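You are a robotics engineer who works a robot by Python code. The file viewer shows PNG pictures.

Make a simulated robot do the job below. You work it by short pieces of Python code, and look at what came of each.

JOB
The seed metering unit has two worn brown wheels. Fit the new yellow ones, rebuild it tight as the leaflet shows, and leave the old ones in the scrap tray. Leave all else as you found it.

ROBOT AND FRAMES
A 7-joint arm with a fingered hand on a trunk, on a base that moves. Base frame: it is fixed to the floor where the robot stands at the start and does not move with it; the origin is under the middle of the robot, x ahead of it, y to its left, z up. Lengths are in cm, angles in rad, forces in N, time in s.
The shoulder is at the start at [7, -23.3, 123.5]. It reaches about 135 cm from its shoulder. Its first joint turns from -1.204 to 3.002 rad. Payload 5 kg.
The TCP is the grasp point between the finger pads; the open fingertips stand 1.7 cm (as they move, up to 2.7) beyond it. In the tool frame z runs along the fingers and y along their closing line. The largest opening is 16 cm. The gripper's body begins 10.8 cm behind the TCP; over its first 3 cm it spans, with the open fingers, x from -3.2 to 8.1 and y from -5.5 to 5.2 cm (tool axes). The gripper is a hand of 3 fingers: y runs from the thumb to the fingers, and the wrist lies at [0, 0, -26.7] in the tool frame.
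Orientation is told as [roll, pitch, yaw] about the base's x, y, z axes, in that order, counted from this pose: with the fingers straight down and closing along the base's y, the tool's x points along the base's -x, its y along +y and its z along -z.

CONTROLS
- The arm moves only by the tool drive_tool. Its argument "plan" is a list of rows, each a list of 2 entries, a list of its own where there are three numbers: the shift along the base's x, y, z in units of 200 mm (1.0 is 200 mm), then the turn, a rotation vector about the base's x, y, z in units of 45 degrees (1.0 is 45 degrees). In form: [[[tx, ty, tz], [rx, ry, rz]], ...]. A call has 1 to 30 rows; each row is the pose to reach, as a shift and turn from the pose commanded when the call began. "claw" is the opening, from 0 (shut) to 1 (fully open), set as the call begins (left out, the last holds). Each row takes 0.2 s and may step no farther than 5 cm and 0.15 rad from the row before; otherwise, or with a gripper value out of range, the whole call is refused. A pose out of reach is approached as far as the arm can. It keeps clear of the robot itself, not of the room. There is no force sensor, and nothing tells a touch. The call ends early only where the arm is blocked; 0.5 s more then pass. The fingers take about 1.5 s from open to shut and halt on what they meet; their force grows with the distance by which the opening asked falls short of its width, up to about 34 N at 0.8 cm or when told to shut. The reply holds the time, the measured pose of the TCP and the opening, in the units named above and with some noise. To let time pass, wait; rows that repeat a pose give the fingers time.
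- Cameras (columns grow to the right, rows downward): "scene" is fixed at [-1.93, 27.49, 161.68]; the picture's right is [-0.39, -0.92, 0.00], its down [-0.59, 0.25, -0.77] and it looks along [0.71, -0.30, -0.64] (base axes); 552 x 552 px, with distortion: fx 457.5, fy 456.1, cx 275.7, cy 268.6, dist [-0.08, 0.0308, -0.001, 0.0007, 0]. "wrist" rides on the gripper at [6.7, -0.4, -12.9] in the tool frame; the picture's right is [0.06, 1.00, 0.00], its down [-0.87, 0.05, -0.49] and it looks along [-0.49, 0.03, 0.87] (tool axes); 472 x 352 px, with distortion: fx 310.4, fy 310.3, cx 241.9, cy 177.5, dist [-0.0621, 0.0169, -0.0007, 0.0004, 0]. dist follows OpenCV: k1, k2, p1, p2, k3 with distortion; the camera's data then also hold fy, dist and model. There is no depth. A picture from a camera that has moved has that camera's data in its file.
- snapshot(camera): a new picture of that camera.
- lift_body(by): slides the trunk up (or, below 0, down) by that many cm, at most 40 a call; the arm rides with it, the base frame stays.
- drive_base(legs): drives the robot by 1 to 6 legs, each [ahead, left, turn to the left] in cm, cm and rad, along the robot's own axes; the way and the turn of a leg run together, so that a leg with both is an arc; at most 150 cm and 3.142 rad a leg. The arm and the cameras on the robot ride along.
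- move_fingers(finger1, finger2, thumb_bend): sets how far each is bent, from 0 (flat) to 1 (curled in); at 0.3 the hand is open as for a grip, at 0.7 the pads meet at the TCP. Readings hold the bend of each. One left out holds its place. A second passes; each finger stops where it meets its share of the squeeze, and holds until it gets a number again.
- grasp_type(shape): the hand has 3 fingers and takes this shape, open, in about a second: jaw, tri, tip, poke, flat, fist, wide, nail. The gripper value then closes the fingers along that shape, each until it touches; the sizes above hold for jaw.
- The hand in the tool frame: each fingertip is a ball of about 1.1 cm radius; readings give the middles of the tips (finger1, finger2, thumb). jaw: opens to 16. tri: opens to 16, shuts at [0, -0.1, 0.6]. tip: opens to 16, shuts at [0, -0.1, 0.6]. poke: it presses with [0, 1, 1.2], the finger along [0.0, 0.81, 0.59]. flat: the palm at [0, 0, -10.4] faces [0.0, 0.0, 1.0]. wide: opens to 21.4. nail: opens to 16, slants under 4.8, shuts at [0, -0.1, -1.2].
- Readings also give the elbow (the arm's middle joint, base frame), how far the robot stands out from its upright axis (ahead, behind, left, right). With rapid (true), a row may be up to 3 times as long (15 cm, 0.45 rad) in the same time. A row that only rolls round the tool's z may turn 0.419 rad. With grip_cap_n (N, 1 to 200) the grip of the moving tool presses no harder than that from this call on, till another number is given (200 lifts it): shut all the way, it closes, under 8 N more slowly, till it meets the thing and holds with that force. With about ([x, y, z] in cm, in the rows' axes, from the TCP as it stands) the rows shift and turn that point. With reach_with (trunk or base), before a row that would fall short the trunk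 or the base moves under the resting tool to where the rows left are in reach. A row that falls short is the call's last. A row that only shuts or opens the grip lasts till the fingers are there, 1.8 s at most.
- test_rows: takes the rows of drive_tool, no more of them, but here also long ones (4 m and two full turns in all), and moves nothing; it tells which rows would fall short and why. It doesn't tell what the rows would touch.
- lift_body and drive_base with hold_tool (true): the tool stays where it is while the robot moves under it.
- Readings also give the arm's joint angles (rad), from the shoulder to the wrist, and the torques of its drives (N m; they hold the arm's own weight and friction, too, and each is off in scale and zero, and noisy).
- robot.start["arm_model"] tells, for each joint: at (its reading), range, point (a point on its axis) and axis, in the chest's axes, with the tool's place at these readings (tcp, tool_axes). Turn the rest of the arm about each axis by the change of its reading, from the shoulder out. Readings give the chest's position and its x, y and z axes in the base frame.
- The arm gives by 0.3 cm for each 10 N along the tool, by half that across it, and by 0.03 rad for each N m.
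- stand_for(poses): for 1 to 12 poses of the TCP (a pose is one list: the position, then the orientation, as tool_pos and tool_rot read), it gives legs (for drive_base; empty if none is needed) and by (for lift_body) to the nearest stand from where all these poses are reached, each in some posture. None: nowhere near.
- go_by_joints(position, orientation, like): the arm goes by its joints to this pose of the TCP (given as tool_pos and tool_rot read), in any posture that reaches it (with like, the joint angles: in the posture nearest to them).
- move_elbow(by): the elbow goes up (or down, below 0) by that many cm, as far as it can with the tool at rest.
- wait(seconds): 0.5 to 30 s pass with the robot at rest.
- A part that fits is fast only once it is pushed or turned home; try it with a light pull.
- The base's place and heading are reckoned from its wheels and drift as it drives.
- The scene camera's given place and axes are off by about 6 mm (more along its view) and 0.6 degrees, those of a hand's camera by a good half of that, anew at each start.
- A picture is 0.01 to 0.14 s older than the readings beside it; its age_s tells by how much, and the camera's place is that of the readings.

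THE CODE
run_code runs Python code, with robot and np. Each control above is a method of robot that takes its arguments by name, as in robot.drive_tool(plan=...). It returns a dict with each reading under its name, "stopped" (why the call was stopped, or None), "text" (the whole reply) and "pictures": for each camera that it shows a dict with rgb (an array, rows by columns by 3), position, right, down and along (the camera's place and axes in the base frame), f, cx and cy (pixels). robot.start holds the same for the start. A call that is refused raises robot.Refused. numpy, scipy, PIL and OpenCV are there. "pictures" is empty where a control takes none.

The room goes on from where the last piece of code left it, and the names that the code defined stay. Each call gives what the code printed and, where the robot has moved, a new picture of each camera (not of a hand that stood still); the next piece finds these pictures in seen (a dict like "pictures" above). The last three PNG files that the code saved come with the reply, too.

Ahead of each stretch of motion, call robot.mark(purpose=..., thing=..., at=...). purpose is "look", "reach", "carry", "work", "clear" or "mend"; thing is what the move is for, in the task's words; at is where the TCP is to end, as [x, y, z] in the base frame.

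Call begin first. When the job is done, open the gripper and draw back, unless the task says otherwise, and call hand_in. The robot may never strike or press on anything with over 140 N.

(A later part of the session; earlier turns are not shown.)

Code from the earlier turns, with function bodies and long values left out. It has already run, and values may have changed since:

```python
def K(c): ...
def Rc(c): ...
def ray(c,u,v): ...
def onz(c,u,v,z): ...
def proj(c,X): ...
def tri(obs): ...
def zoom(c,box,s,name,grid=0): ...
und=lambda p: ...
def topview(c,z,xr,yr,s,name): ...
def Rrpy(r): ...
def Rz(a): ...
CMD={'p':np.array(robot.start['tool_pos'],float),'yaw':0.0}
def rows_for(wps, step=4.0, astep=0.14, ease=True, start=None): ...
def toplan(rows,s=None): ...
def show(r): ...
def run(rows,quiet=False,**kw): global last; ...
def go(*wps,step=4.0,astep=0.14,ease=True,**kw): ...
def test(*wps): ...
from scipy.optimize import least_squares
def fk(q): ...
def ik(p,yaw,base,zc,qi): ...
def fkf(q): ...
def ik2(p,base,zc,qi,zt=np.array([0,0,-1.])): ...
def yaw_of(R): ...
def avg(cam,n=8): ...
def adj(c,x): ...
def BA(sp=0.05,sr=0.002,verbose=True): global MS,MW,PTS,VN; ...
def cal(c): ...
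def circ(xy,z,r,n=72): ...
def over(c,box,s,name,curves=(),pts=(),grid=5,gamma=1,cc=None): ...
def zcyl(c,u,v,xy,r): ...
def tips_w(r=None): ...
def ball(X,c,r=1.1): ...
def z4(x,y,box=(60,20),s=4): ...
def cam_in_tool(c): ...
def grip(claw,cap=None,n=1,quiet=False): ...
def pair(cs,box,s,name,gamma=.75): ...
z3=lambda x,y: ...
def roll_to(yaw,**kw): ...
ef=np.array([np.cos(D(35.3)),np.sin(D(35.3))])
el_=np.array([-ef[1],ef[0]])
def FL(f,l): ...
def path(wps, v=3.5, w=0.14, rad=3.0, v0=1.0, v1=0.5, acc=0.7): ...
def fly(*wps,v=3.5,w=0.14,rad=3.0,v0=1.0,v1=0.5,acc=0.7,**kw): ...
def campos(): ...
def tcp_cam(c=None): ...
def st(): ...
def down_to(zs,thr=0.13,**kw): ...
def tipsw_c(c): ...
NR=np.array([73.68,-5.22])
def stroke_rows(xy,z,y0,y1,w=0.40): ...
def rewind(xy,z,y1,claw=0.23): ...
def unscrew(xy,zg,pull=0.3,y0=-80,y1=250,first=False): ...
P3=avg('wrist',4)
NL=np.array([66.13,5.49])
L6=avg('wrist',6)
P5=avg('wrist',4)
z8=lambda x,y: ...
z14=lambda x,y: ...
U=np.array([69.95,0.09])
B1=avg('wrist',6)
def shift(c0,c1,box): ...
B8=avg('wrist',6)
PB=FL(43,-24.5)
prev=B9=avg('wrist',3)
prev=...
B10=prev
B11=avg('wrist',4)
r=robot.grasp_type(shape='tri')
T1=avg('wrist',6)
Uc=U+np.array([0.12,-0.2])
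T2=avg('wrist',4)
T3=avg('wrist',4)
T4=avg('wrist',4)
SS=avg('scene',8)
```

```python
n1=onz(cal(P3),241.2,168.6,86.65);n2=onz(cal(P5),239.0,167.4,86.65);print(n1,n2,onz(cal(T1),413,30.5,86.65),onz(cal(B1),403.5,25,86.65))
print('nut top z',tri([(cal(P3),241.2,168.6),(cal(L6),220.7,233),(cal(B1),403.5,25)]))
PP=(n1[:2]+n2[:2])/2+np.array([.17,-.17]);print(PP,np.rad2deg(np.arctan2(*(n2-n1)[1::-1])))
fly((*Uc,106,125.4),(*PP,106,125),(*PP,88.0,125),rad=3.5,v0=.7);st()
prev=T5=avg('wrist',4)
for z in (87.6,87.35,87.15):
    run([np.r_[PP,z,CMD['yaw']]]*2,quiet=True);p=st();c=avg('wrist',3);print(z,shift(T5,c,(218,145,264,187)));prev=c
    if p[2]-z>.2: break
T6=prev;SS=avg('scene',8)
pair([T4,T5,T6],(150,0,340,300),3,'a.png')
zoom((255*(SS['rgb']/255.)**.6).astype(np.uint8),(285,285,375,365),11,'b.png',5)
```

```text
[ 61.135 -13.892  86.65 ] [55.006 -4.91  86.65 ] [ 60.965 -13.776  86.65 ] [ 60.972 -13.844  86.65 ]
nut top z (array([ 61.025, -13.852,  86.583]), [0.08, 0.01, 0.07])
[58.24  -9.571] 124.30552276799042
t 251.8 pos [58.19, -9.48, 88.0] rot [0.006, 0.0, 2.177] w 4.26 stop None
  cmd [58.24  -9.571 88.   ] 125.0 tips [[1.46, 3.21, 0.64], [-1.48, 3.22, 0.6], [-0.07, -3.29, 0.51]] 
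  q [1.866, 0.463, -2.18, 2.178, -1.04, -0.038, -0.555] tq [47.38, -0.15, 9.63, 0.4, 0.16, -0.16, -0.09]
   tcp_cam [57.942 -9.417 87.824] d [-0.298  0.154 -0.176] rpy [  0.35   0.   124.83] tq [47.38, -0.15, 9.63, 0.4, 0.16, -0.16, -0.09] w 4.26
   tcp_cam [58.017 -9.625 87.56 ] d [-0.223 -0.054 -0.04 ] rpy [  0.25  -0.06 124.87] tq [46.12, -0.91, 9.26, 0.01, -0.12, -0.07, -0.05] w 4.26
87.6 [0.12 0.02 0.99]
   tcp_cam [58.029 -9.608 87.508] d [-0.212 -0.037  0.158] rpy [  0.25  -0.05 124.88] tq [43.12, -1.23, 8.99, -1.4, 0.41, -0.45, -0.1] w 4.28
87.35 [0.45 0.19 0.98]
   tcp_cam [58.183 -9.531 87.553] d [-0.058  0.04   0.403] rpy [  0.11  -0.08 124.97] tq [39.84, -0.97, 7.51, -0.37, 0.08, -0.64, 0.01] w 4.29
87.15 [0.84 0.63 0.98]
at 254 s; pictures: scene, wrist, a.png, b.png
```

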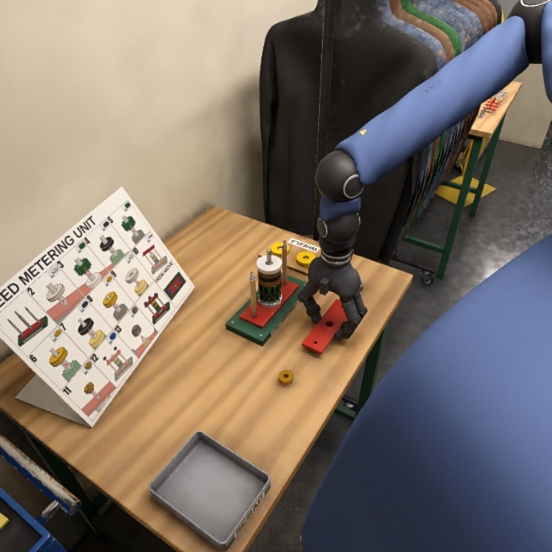

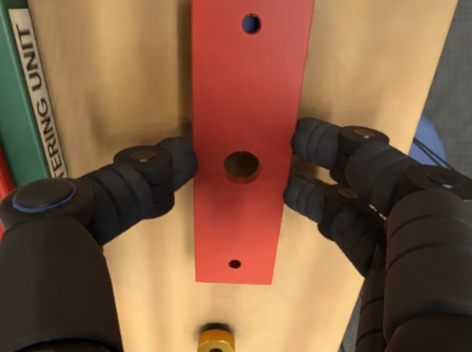

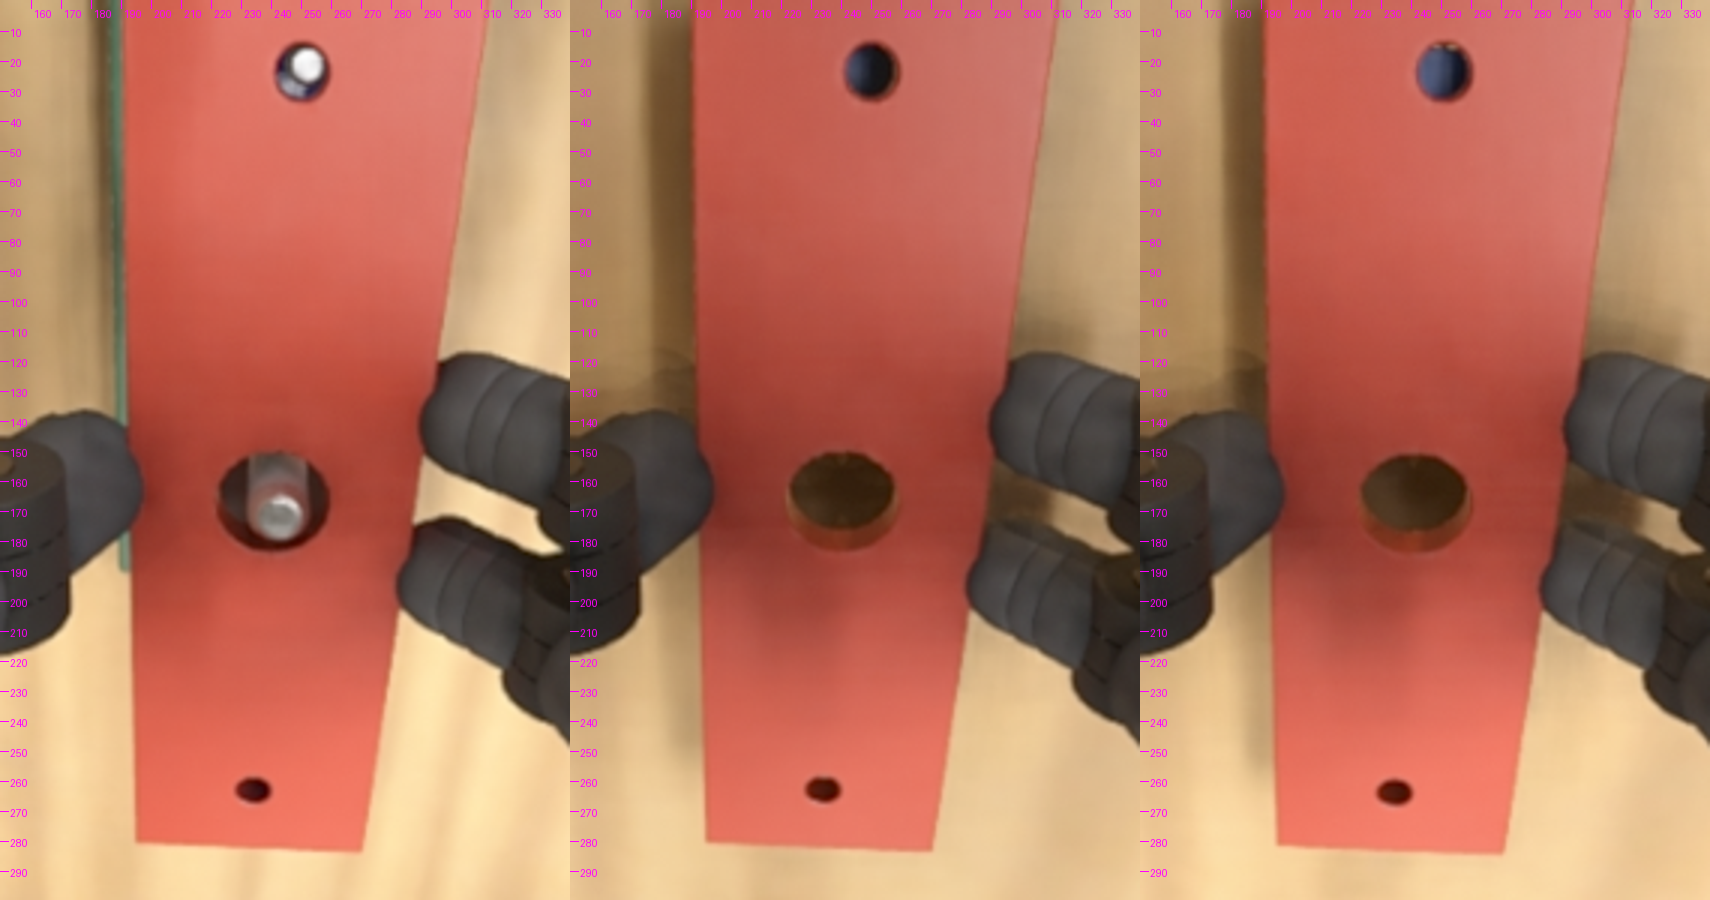

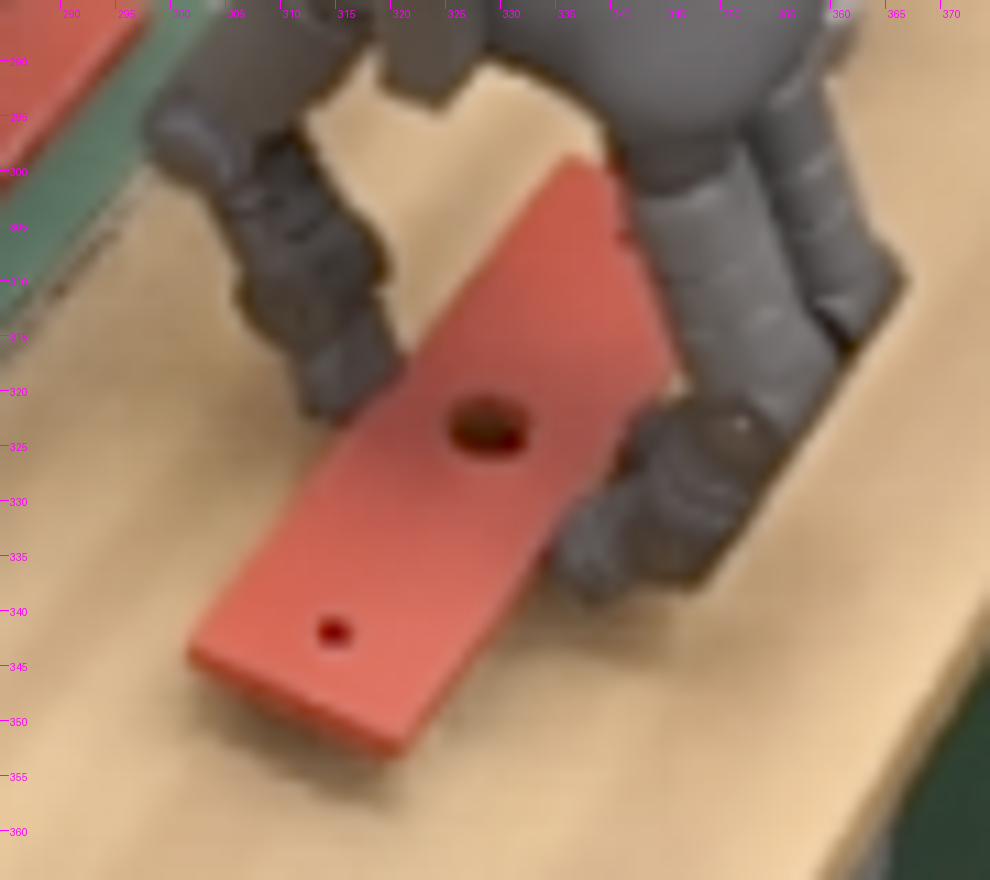

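```python
robot.mark(purpose='clear',thing='red top plate',at=[*PP,91])
run([np.r_[PP,87.5,CMD['yaw']]]*4,claw=0.44,quiet=True)
T7=avg('wrist',4)
robot.mark(purpose='reach',thing='white disc',at=[*U,98.8])
fly((*PP,107,125),(*Uc,107,125.4),(*Uc,103.0,125.4),rad=4);st()
K1=avg('wrist',12);SS=avg('scene',16)
pair([T6,T7],(150,0,340,300),3,'a.png')
zoom(K1,(180,70,300,190),9,'b.png',10)
zoom((255*(SS['rgb']/255.)**.7).astype(np.uint8),(240,232,325,317),12,'c.png',5)
```

```text
t 258.4 pos [70.13, -0.01, 103.02] rot [-0.001, -0.004, 2.187] w 7.02 stop None
  cmd [ 70.07  -0.11 103.  ] 125.4 tips [[1.49, 4.6, 0.64], [-1.52, 4.49, 0.62], [0.01, -4.75, 0.43]] 
  q [2.026, 0.316, -2.061, 1.901, -1.112, 0.298, -0.639] tq [49.74, 2.03, 10.31, -4.0, 0.19, -0.15, -0.18]
   tcp_cam [ 69.978   0.055 102.982] d [-0.092  0.165 -0.018] rpy [ -0.04  -0.25 125.3 ] tq [49.74, 2.03, 10.31, -4.0, 0.19, -0.15, -0.18] w 7.02
at 258 s; pictures: scene, wrist, a.png, b.png, c.png
```

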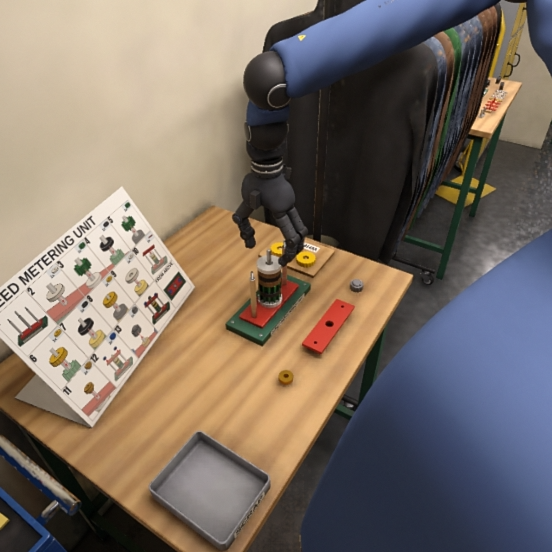

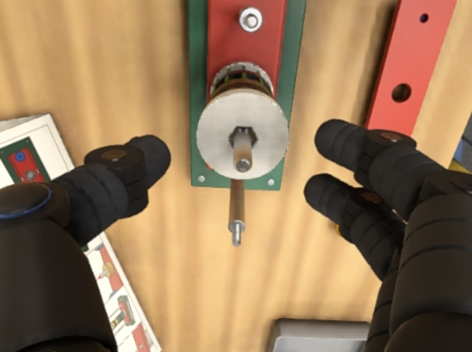

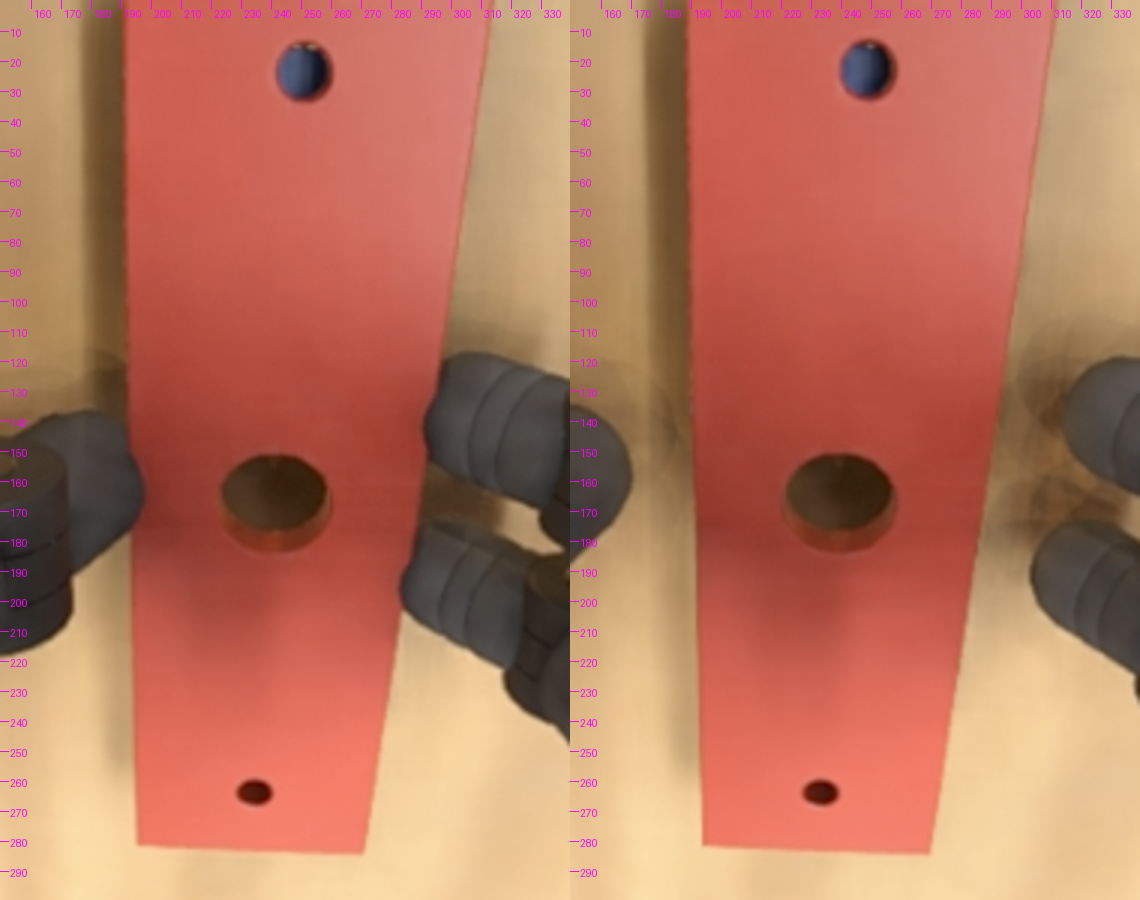

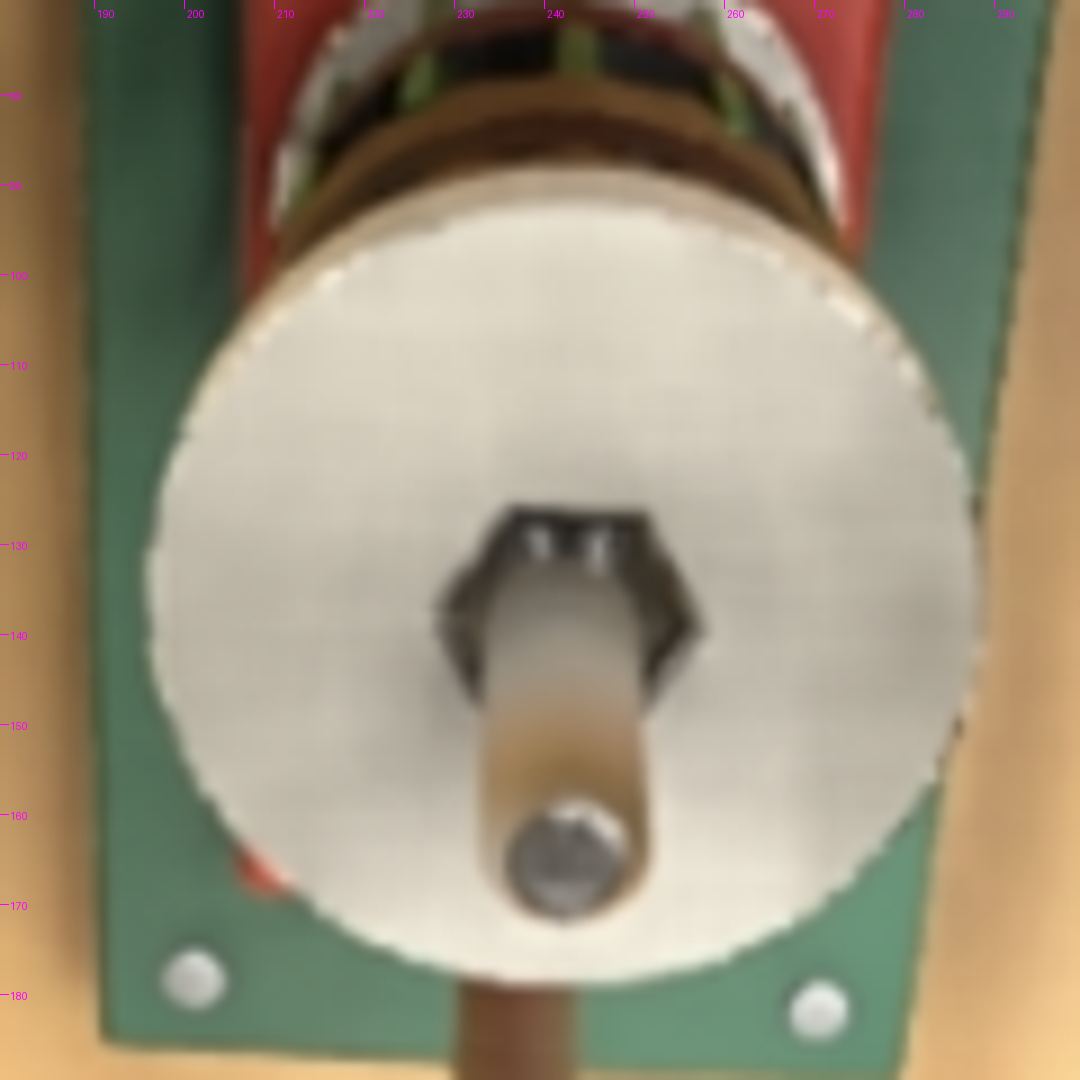

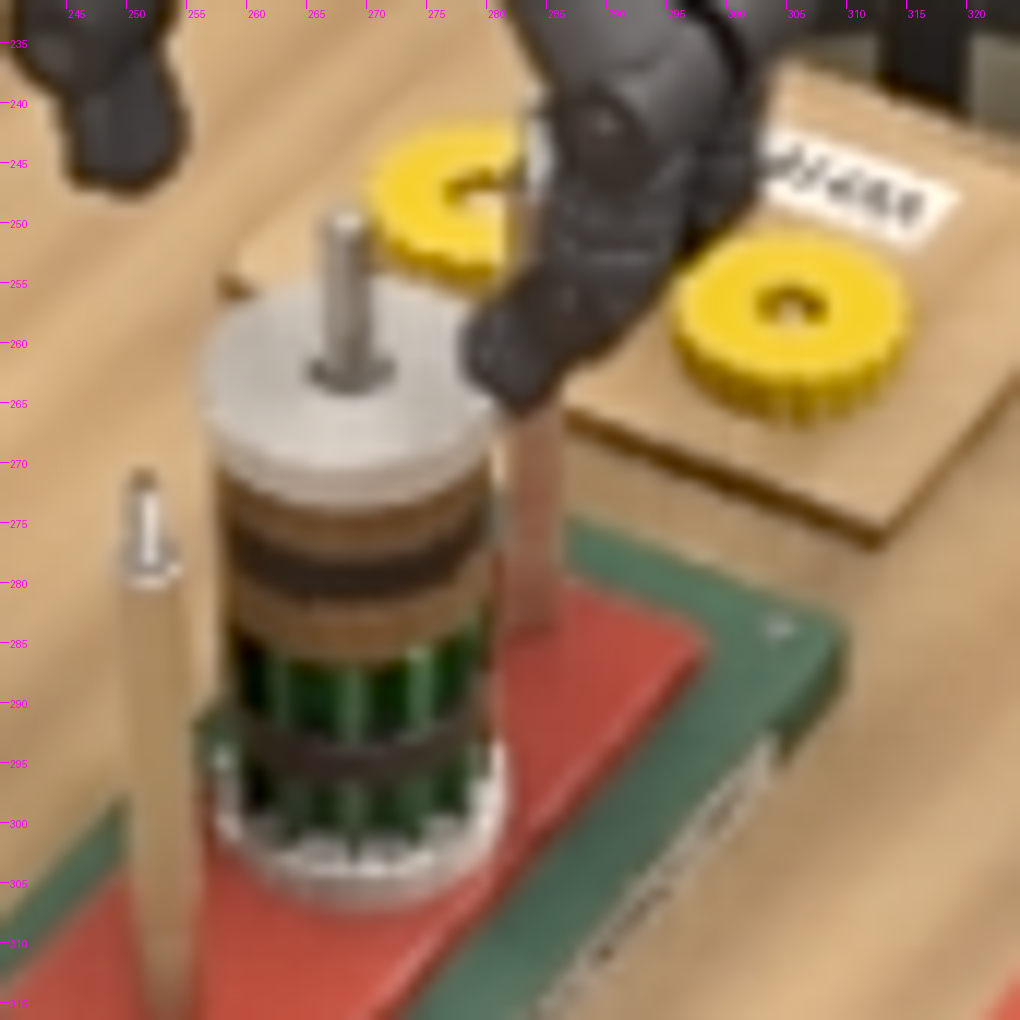

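```python
c=cal(K1);z9=lambda x,y:(x/9+179.5,y/9+69.5)
print('shaft top',onz(c,*z9(566,860),102.64))
def zaxis(c,u,v,xy):
    o,d=ray(c,u,v);t=((xy-o[:2])@d[:2])/(d[:2]@d[:2]);return o+t*d
# refine this camera's pose on the known screws, stud and shaft
def refine(c,obs,sp=.08,sr=.002):
    c=cal(c)
    def f(x):
        cc=adj(c,x);return np.r_[(proj(cc,[o[0] for o in obs])-np.array([o[1] for o in obs])).ravel()/.35,x[:3]/sp,x[3:]/sr]
    s=least_squares(f,np.zeros(6));print(' refine',s.x[:3],np.rad2deg(s.x[3:]),'res',(s.fun[:-6]*.35).round(1));return adj(c,s.x)
c=refine(K1,[(PTS['shaft'],z9(566,860)),(PTS['sBL'],z9(194,979)),(PTS['sFL'],z9(819,1011))])
hexp=[z9(510,504),z9(650,511),z9(707,630),z9(432,613)]
ctr=zaxis(c,*z9(569,621),U);print('disc top',ctr)
for p in hexp:
    X=onz(c,*p,ctr[2])[:2]-U;print(np.linalg.norm(X).round(2),np.rad2deg(np.arctan2(X[1],X[0])).round(1)%60)
print('R',[np.linalg.norm(onz(c,*z9(*p),ctr[2])[:2]-U).round(2) for p in((144,580),(982,590),(570,203),(560,986))])
cs=cal(SS);z12=lambda x,y:(x/12+239.5,y/12+231.5)
print('scene shaft',zaxis(cs,*z12(347,218),U),'disc',zaxis(cs,*z12(350,372),U))
for n,y,r in (('white top',468,2.7),('white bot',510,2.7),('brown bot',556,2.45),('black bot',603,2.45),('brown2 bot',662,2.45),('green bot',735,2.45),('black2 bot',783,2.45),('white2 top',880,2.7),('white2 bot',912,2.7)):
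    print(n,round(zcyl(cs,*z12(353,y),U,r),2))
print('wrist',[(n,round(zcyl(c,*z9(573,y),U,r),2)) for n,y,r in(('wt',203,2.7),('wb',165,2.7),('black bot',108,2.45),('brown2 bot',74,2.45))])
```

```text
shaft top [ 69.88    0.012 102.64 ]
 refine [-0.074  0.004  0.006] [-0.007  0.056  0.009] res [-0.   0.   0.   0.1 -0.1 -0.1]
disc top [69.907  0.054 99.114]
0.89 30.6
0.97 31.599999999999994
0.98 34.900000000000006
0.86 34.7
R [np.float64(2.78), np.float64(2.82), np.float64(2.8), np.float64(2.81)]
scene shaft [ 69.939   0.062 102.627] disc [69.942  0.069 99.082]
white top 99.04
white bot 98.05
brown bot 96.74
black bot 95.6
brown2 bot 94.14
green bot 92.3
black2 bot 91.06
white2 top 88.75
white2 bot 87.89
wrist [('wt', np.float64(98.72)), ('wb', np.float64(97.7)), ('black bot', np.float64(94.8)), ('brown2 bot', np.float64(93.54))]
at 258 s; pictures: none, as the robot has not moved
```

```python
go((*Uc,99.15,125.4),step=1.1,quiet=True);st()
grip(0.0,cap=18);st()
K2=avg('wrist',6)
robot.mark(purpose='carry',thing='white disc, to rest on the plate',at=[*PP,88.3])
go((*Uc,101.0,125.4),step=.45,ease=False,quiet=True);st()
K3=avg('wrist',6)
go((*Uc,105.5,125.4),step=1.0,quiet=True);st()
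K4=avg('wrist',8);SS=avg('scene',12)
pair([K2,K3,K4],(165,60,320,240),4,'a.png')
zoom((255*(SS['rgb']/255.)**.7).astype(np.uint8),(240,222,315,297),13,'c.png',5)
```

```text
tcp_cam [69.902  0.121 99.035] d [-0.168  0.231 -0.115] rpy [ -0.12  -0.2  125.37] tq [49.42, 1.01, 10.96, -3.57, 0.03, -0.13, -0.14] w 7.02
t 261.6 pos [70.07, 0.0, 99.15] rot [-0.001, -0.004, 2.187] w 4.76 stop None
  cmd [70.07 -0.11 99.15] 125.4 tips [[1.45, 3.39, 0.64], [-1.54, 3.47, 0.56], [0.03, -3.52, 0.34]] 
  q [1.976, 0.307, -2.08, 1.894, -1.093, 0.244, -0.641] tq [49.6, 1.04, 11.49, -3.15, -0.02, 0.4, -0.06]
   tcp_cam [70.064  0.093 99.175] d [-0.006  0.203  0.025] rpy [ -0.15  -0.21 125.28] tq [49.6, 1.04, 11.49, -3.15, -0.02, 0.4, -0.06] w 4.76
   tcp_cam [ 69.86    0.079 100.868] d [-0.21   0.189 -0.132] rpy [ -0.13  -0.14 125.29] tq [49.15, 2.21, 10.57, -3.51, -0.09, -0.14, 0.01] w 4.73
   tcp_cam [ 69.938   0.125 105.368] d [-0.132  0.235 -0.132] rpy [ -0.1   -0.22 125.34] tq [48.24, 1.54, 10.44, -3.99, 0.04, -0.11, 0.0] w 4.73
at 265 s; pictures: scene, wrist, a.png, c.png
```

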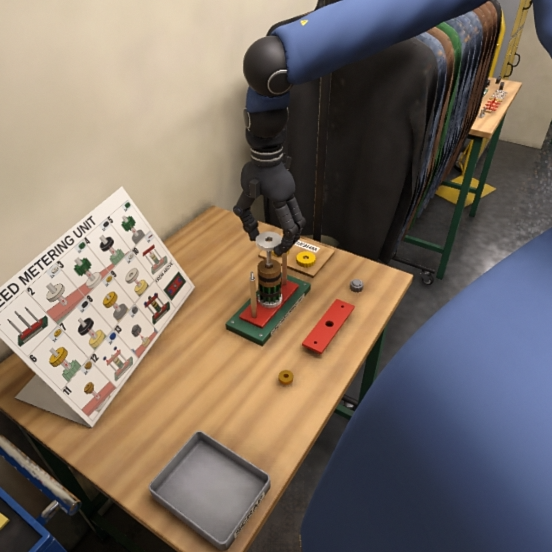

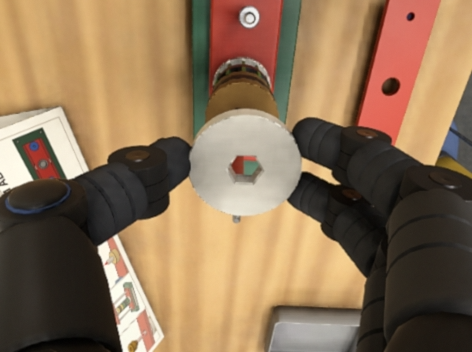

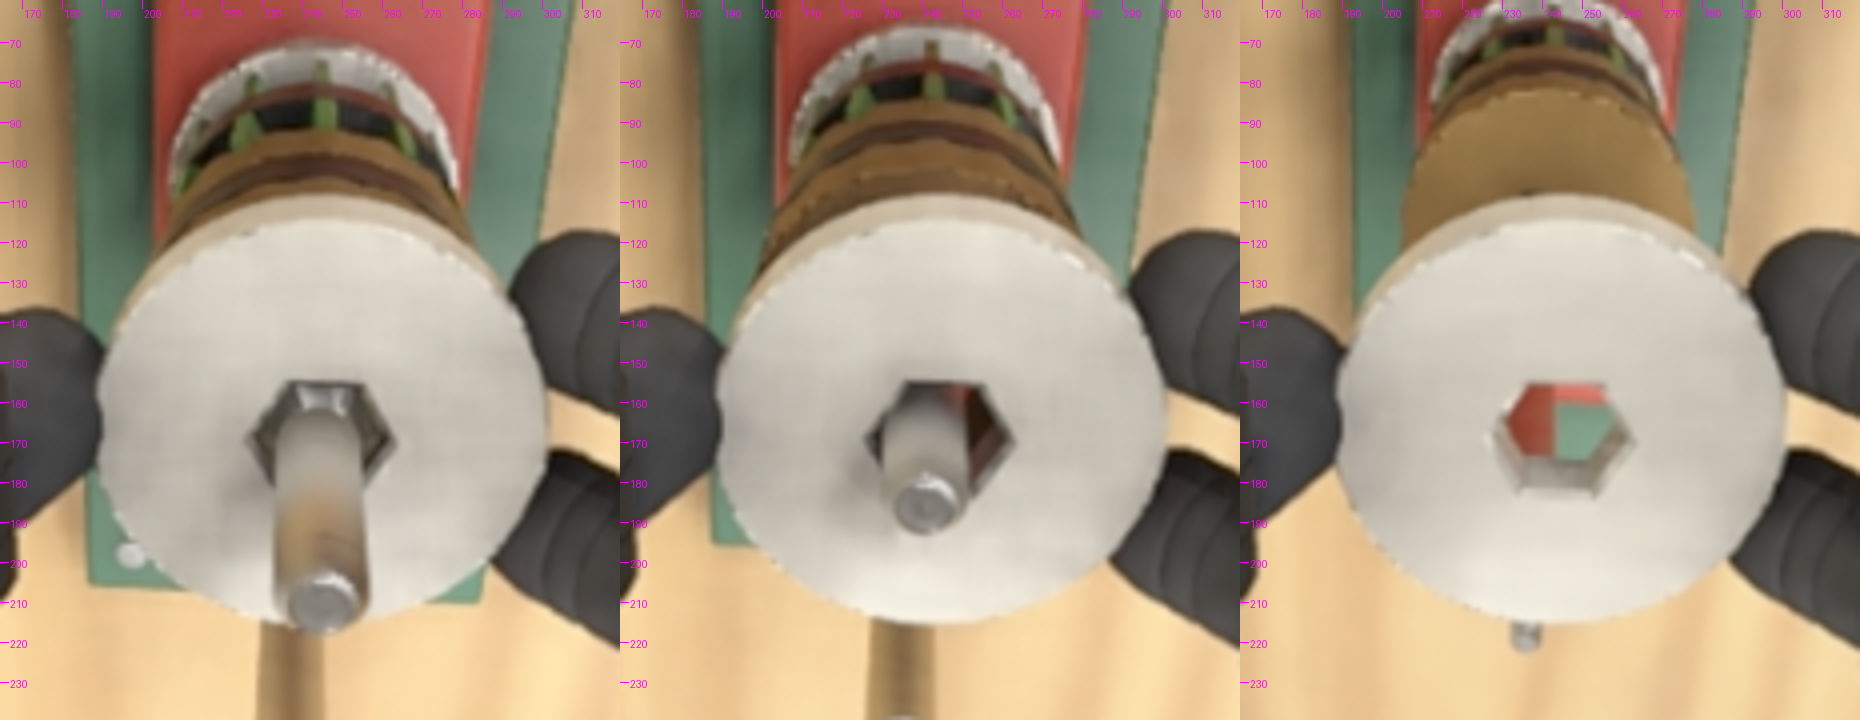

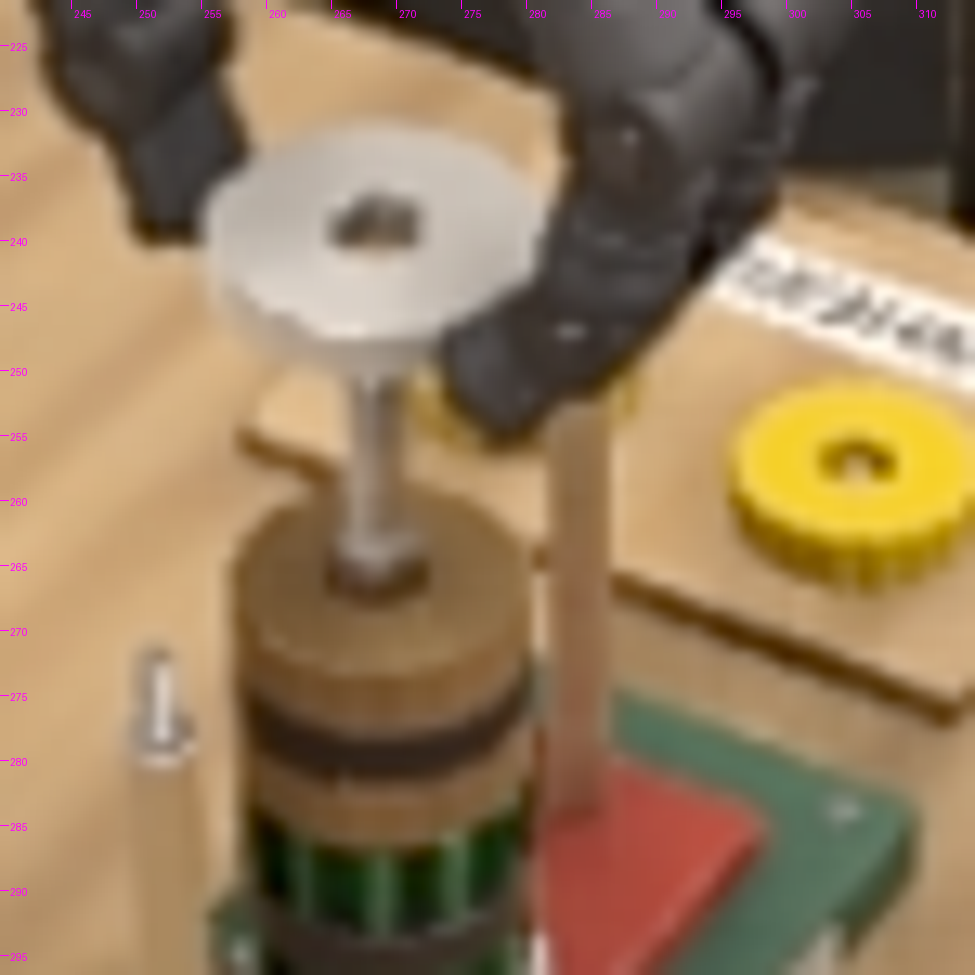

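```python
def inhand(c,u,v,h):
    # point seen at (u,v) whose height is h above the TCP -> offset from the TCP in base xy and in tool axes
    p,R=tcp_cam(c);X=onz(cal(c),u,v,p[2]+h)-p;return X[:2],R.T@X
pc=onz(cal(T7),239.7,167.3,87.2);print('plate centre',pc)
o,ot=inhand(K4,244.8,168.6,-.1);print(o,ot)
PW=pc[:2]-o+np.array([.18,-.1]);print(PW)
fly((*PW,105.6,125.4),(*PW,88.8,125.4),rad=4.5);st()
K5=avg('wrist',3)
for z in (88.4,88.2):
    run([np.r_[PW,z,CMD['yaw']]]*2,quiet=True);p=st()
    if p[2]-z>.15: break
K6=avg('wrist',3)
pair([K5,K6],(150,0,340,300),3,'a.png')
```

```text
plate centre [57.909 -9.348 87.2  ]
[-0.237 -0.059] [-0.089  0.227  0.1  ]
[58.326 -9.389]
t 268.2 pos [58.26, -9.4, 88.68] rot [0.003, -0.004, 2.189] w 4.66 stop None
  cmd [58.326 -9.389 88.8  ] 125.4 tips [[1.58, 3.34, 0.63], [-1.55, 3.39, 0.53], [0.06, -3.52, 0.54]] 
  q [1.871, 0.464, -2.173, 2.178, -1.04, -0.031, -0.565] tq [44.8, -0.31, 10.09, -0.19, 0.31, -0.04, -0.07]
   tcp_cam [58.076 -9.248 88.739] d [-0.251  0.141 -0.061] rpy [  0.11  -0.31 125.37] tq [44.8, -0.31, 10.09, -0.19, 0.31, -0.04, -0.07] w 4.66
   tcp_cam [58.235 -9.215 88.482] d [-0.092  0.174  0.082] rpy [  0.12  -0.16 125.35] tq [45.59, -1.06, 9.41, -0.06, 0.12, -0.19, -0.05] w 4.67
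   tcp_cam [58.265 -9.16  88.282] d [-0.061  0.229  0.082] rpy [  0.16  -0.17 125.48] tq [44.59, -0.68, 9.99, -0.54, 0.21, -0.45, -0.03] w 4.64
at 269 s; pictures: scene, wrist, a.png
```

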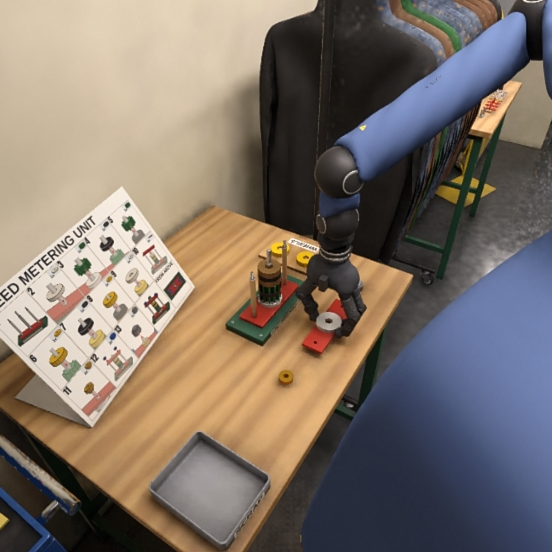

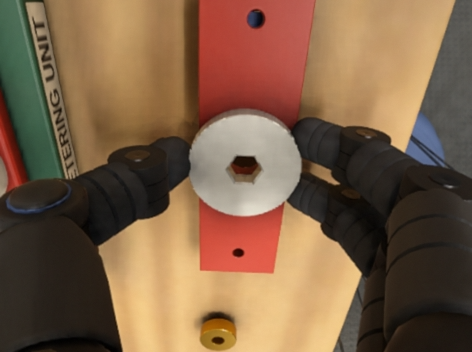

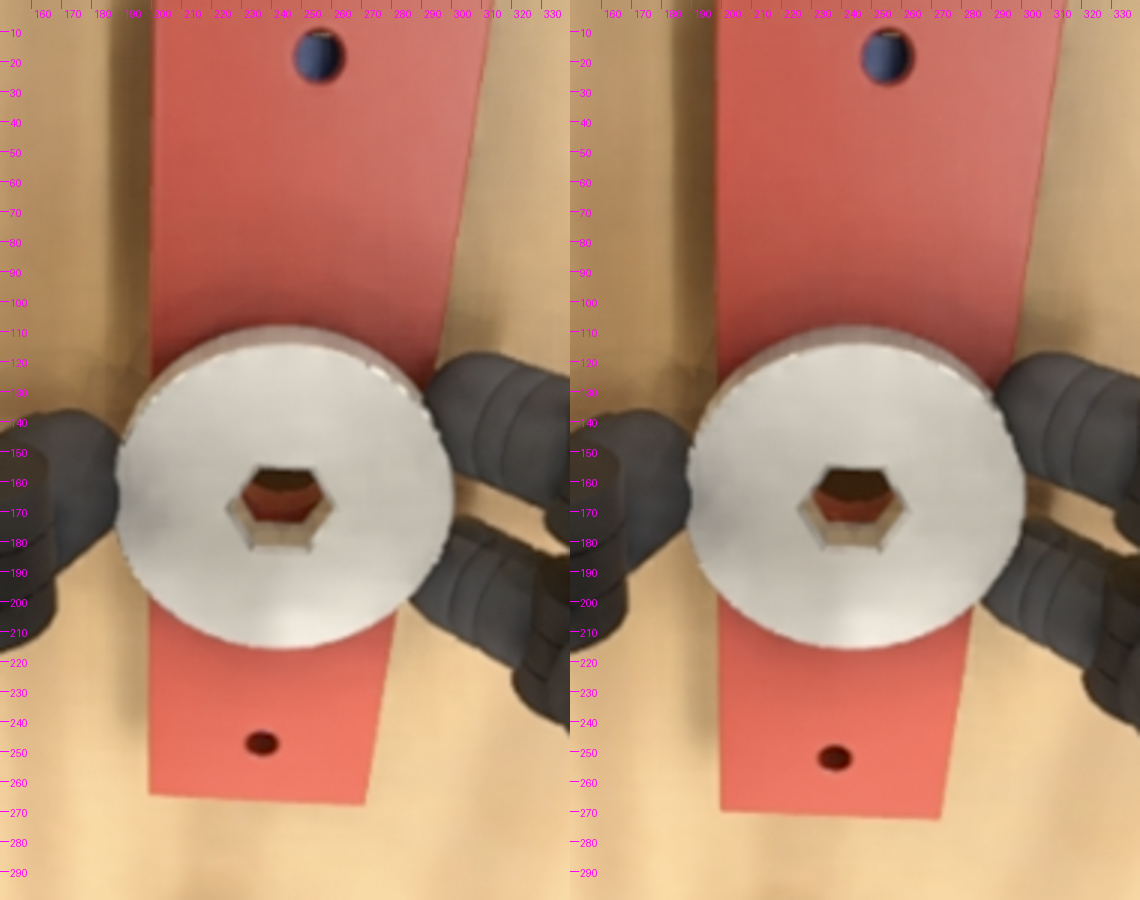

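```python
robot.mark(purpose='clear',thing='white disc',at=[*PW,92])
run([np.r_[PW,88.2,CMD['yaw']]]*4,claw=0.45,quiet=True)
K7=avg('wrist',6)
robot.mark(purpose='reach',thing='upper worn brown wheel',at=[*U,98.1])
fly((*PW,107,125.4),(*Uc,107,125.4),(*Uc,101.5,125.4),rad=4);st()
O1=avg('wrist',10);SS=avg('scene',12)
zoom(O1,(180,80,300,200),8,'a.png',10)
zoom(SS,(135,415,290,552),7,'b.png',10)
zoom(K4,(240,280,400,352),6,'c.png',10)
print(shift(K6,K7,(220,148,268,190)),shift(K6,K7,(225,240,252,264)))
```

```text
t 274.5 pos [70.14, 0.04, 101.37] rot [0.001, -0.004, 2.189] w 7.09 stop None
  cmd [ 70.07  -0.11 101.5 ] 125.4 tips [[1.52, 4.58, 0.59], [-1.49, 4.62, 0.61], [-0.01, -4.79, 0.52]] 
  q [2.011, 0.309, -2.075, 1.895, -1.1, 0.284, -0.641] tq [49.62, 1.87, 11.1, -2.86, 0.11, -0.07, -0.07]
   tcp_cam [ 70.042   0.035 101.55 ] d [-0.028  0.145  0.05 ] rpy [  0.09  -0.33 125.53] tq [49.62, 1.87, 11.1, -2.86, 0.11, -0.07, -0.07] w 7.09
[-0.04  0.89  1.  ] [0.37 1.02 0.99]
at 275 s; pictures: scene, wrist, a.png, b.png, c.png
```

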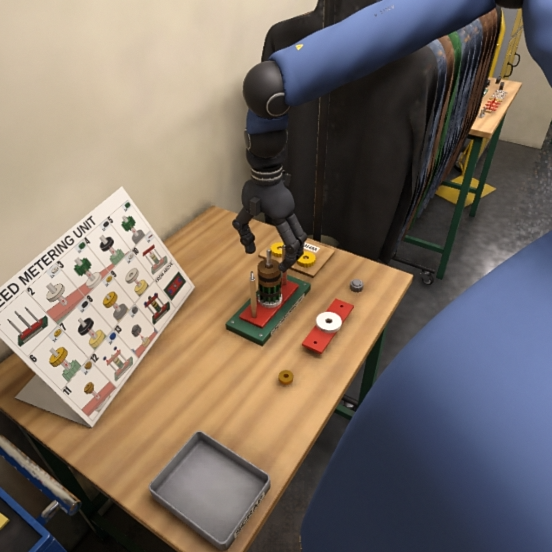

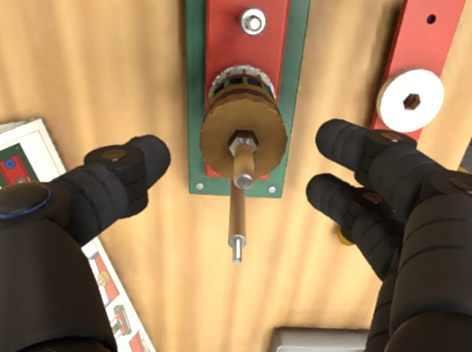

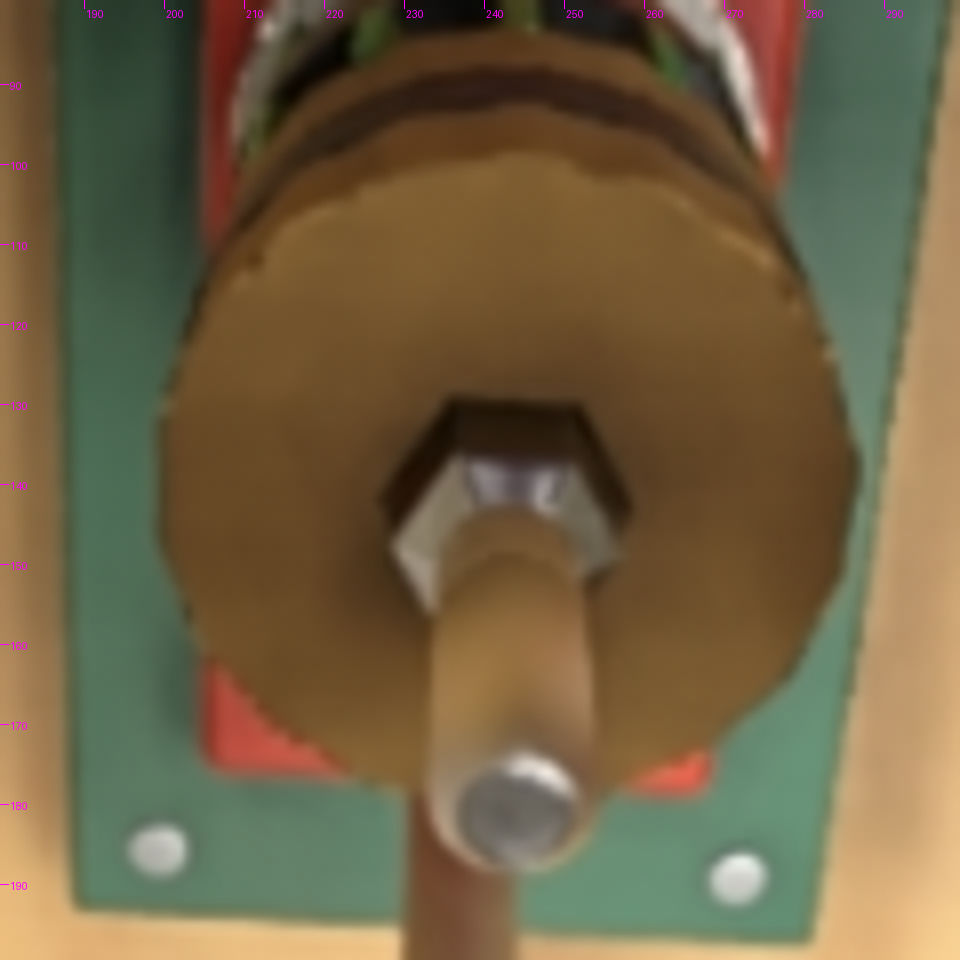

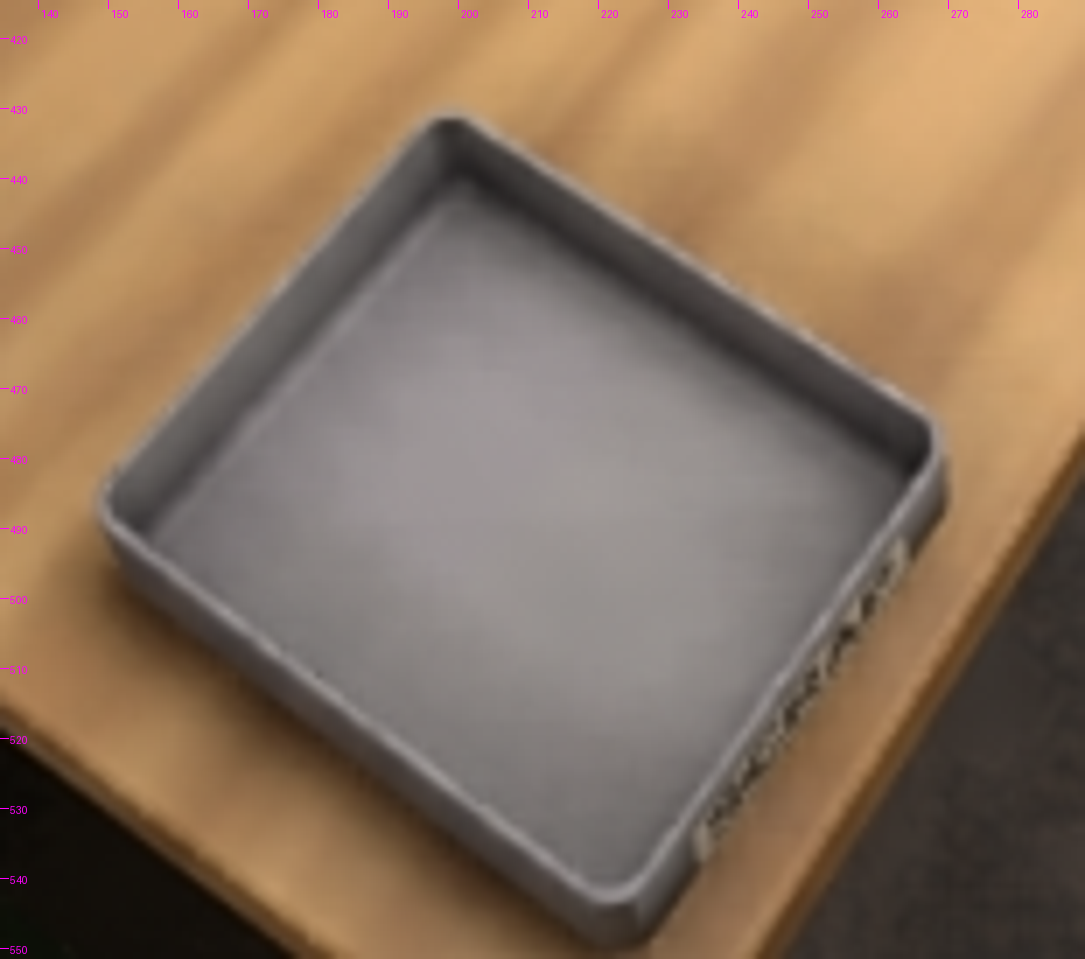

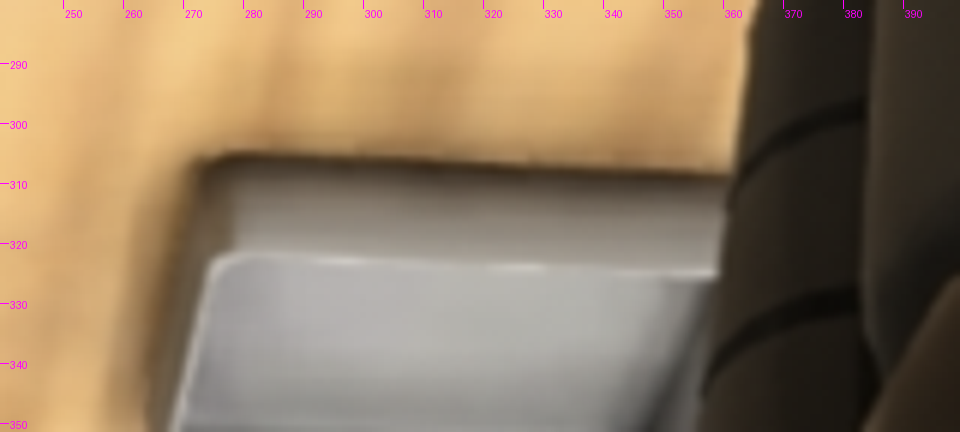

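```python
z8b=lambda x,y:(x/8+179.5,y/8+79.5)
c=refine(O1,[(PTS['shaft'],z8b(516,813)),(PTS['sBL'],z8b(158,850)),(PTS['sFL'],z8b(738,879))])
zc=zaxis(c,*z8b(508,551),U);print('hex top',zc)
A_,B_=onz(c,*z8b(392,546),zc[2]),onz(c,*z8b(624,556),zc[2]);print('hex across corners',np.linalg.norm(A_-B_),np.rad2deg(np.arctan2(*(A_-B_)[1::-1])))
zc=zaxis(c,*z8b(507,503),U);A_,B_=onz(c,*z8b(378,499),zc[2]),onz(c,*z8b(635,508),zc[2]);print('wheel top',zc,np.linalg.norm(A_-B_),np.rad2deg(np.arctan2(*(A_-B_)[1::-1])))
print('R',[np.linalg.norm(onz(c,*z8b(*p),zc[2])[:2]-U).round(2) for p in((157,480),(861,470),(520,150))])
z7=lambda x,y:(x/7+134.5,y/7+414.5);cs=cal(SS)
print('tray corner',tri([(cs,*z7(449,113)),(cal(K4),275.5,322.5)]))
for p in((449,100),(950,425),(615,915),(88,505)):
    X=onz(cs,*z7(*p),88.2);print(X,'f,l',X[:2]@ef,X[:2]@el_)
print(onz(cs,*z7(620,948),85),onz(cs,*z7(612,897),88.2))
TR1=FL(42.5,2.8);TR2=FL(42.5,-2.8)
test((*Uc,106,125.4),(*FL(50,-15),104,125),(*TR1,96,125),(*TR1,87.3,125))
```

```text
refine [-0.098 -0.026  0.033] [-0.048  0.057 -0.005] res [-0.1  0.   0.3 -0.1 -0.3 -0. ]
hex top [69.944  0.085 98.92 ]
hex across corners 1.6468665401750828 36.08864952097016
wheel top [69.943  0.084 98.055] 1.9021534606317747 36.62329767955935
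R [np.float64(2.57), np.float64(2.63), np.float64(2.63)]
tray corner (array([42.877, 24.846, 88.317]), [0.18, 0.18])
[43.186 24.594 88.2  ] f,l 49.45743784967767 -4.883537708580056
[30.262 15.963 88.2  ] f,l 33.92185377673591 -4.4590497562746085
[22.903 26.633 88.2  ] f,l 34.0817655834664 8.501789022321029
[36.051 35.324 88.2  ] f,l 49.83503147364793 7.99730577571475
[23.333 26.673 85.   ] [23.271 26.581 88.2  ]
every row is in reach
fingertips at the last pose, as now bent (base frame): [[30.2, 23.0, 86.7], [28.5, 25.4, 86.7], [37.0, 29.6, 86.8]]
at 275 s; pictures: scene, wrist
```

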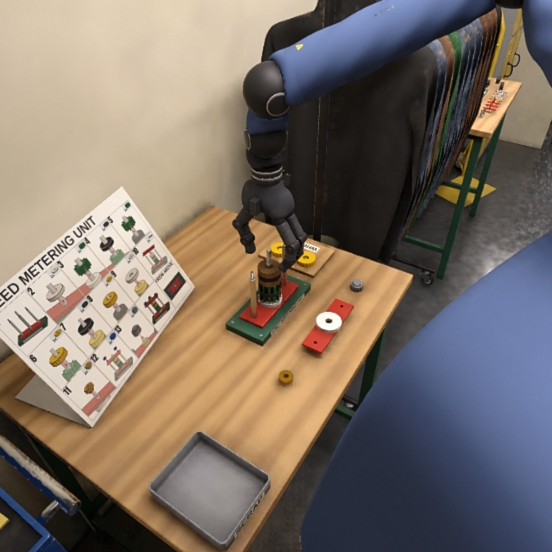

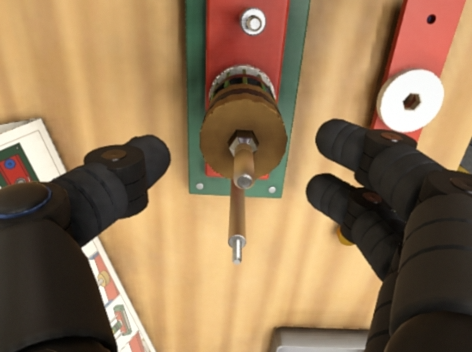

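```python
Uc=U+np.array([0.1,-0.15])
go((*Uc,98.15,125.4),step=1.1,quiet=True);st()
grip(0.0,cap=18);st()
O2=avg('wrist',4)
TR1=FL(42.8,4.6);TR2=FL(42.8,-1.1)
robot.mark(purpose='carry',thing='upper worn brown wheel, to the scrap tray',at=[*TR1,87.3])
fly((*Uc,106,125.4),v=1.2,v0=.35,v1=.9,acc=.15,quiet=True);st()
O3=avg('wrist',4);SS=avg('scene',8)
pair([O2,O3],(165,60,320,240),4,'a.png')
zoom((255*(SS['rgb']/255.)**.7).astype(np.uint8),(240,222,315,297),13,'c.png',5)
```

```text
tcp_cam [69.91   0.053 98.177] d [-0.14   0.113  0.027] rpy [  0.17  -0.29 125.46] tq [51.0, 1.32, 10.02, -2.75, 0.08, -0.13, -0.11] w 7.09
t 277.9 pos [70.18, 0.05, 98.14] rot [0.001, -0.005, 2.188] w 4.29 stop None
  cmd [70.05 -0.06 98.15] 125.4 tips [[1.46, 3.12, 0.62], [-1.46, 3.18, 0.63], [-0.03, -3.31, 0.52]] 
  q [1.967, 0.304, -2.089, 1.89, -1.084, 0.239, -0.642] tq [48.85, 1.86, 9.91, -3.26, -0.12, 0.08, 0.03]
   tcp_cam [69.953  0.073 98.156] d [-0.097  0.133  0.006] rpy [  0.16  -0.28 125.45] tq [48.85, 1.86, 9.91, -3.26, -0.12, 0.08, 0.03] w 4.29
   tcp_cam [ 69.884   0.174 105.849] d [-0.166  0.234 -0.151] rpy [ -0.    -0.31 125.4 ] tq [47.42, 0.83, 10.25, -5.34, -0.01, 0.03, -0.16] w 4.29
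at 280 s; pictures: scene, wrist, a.png, c.png
```

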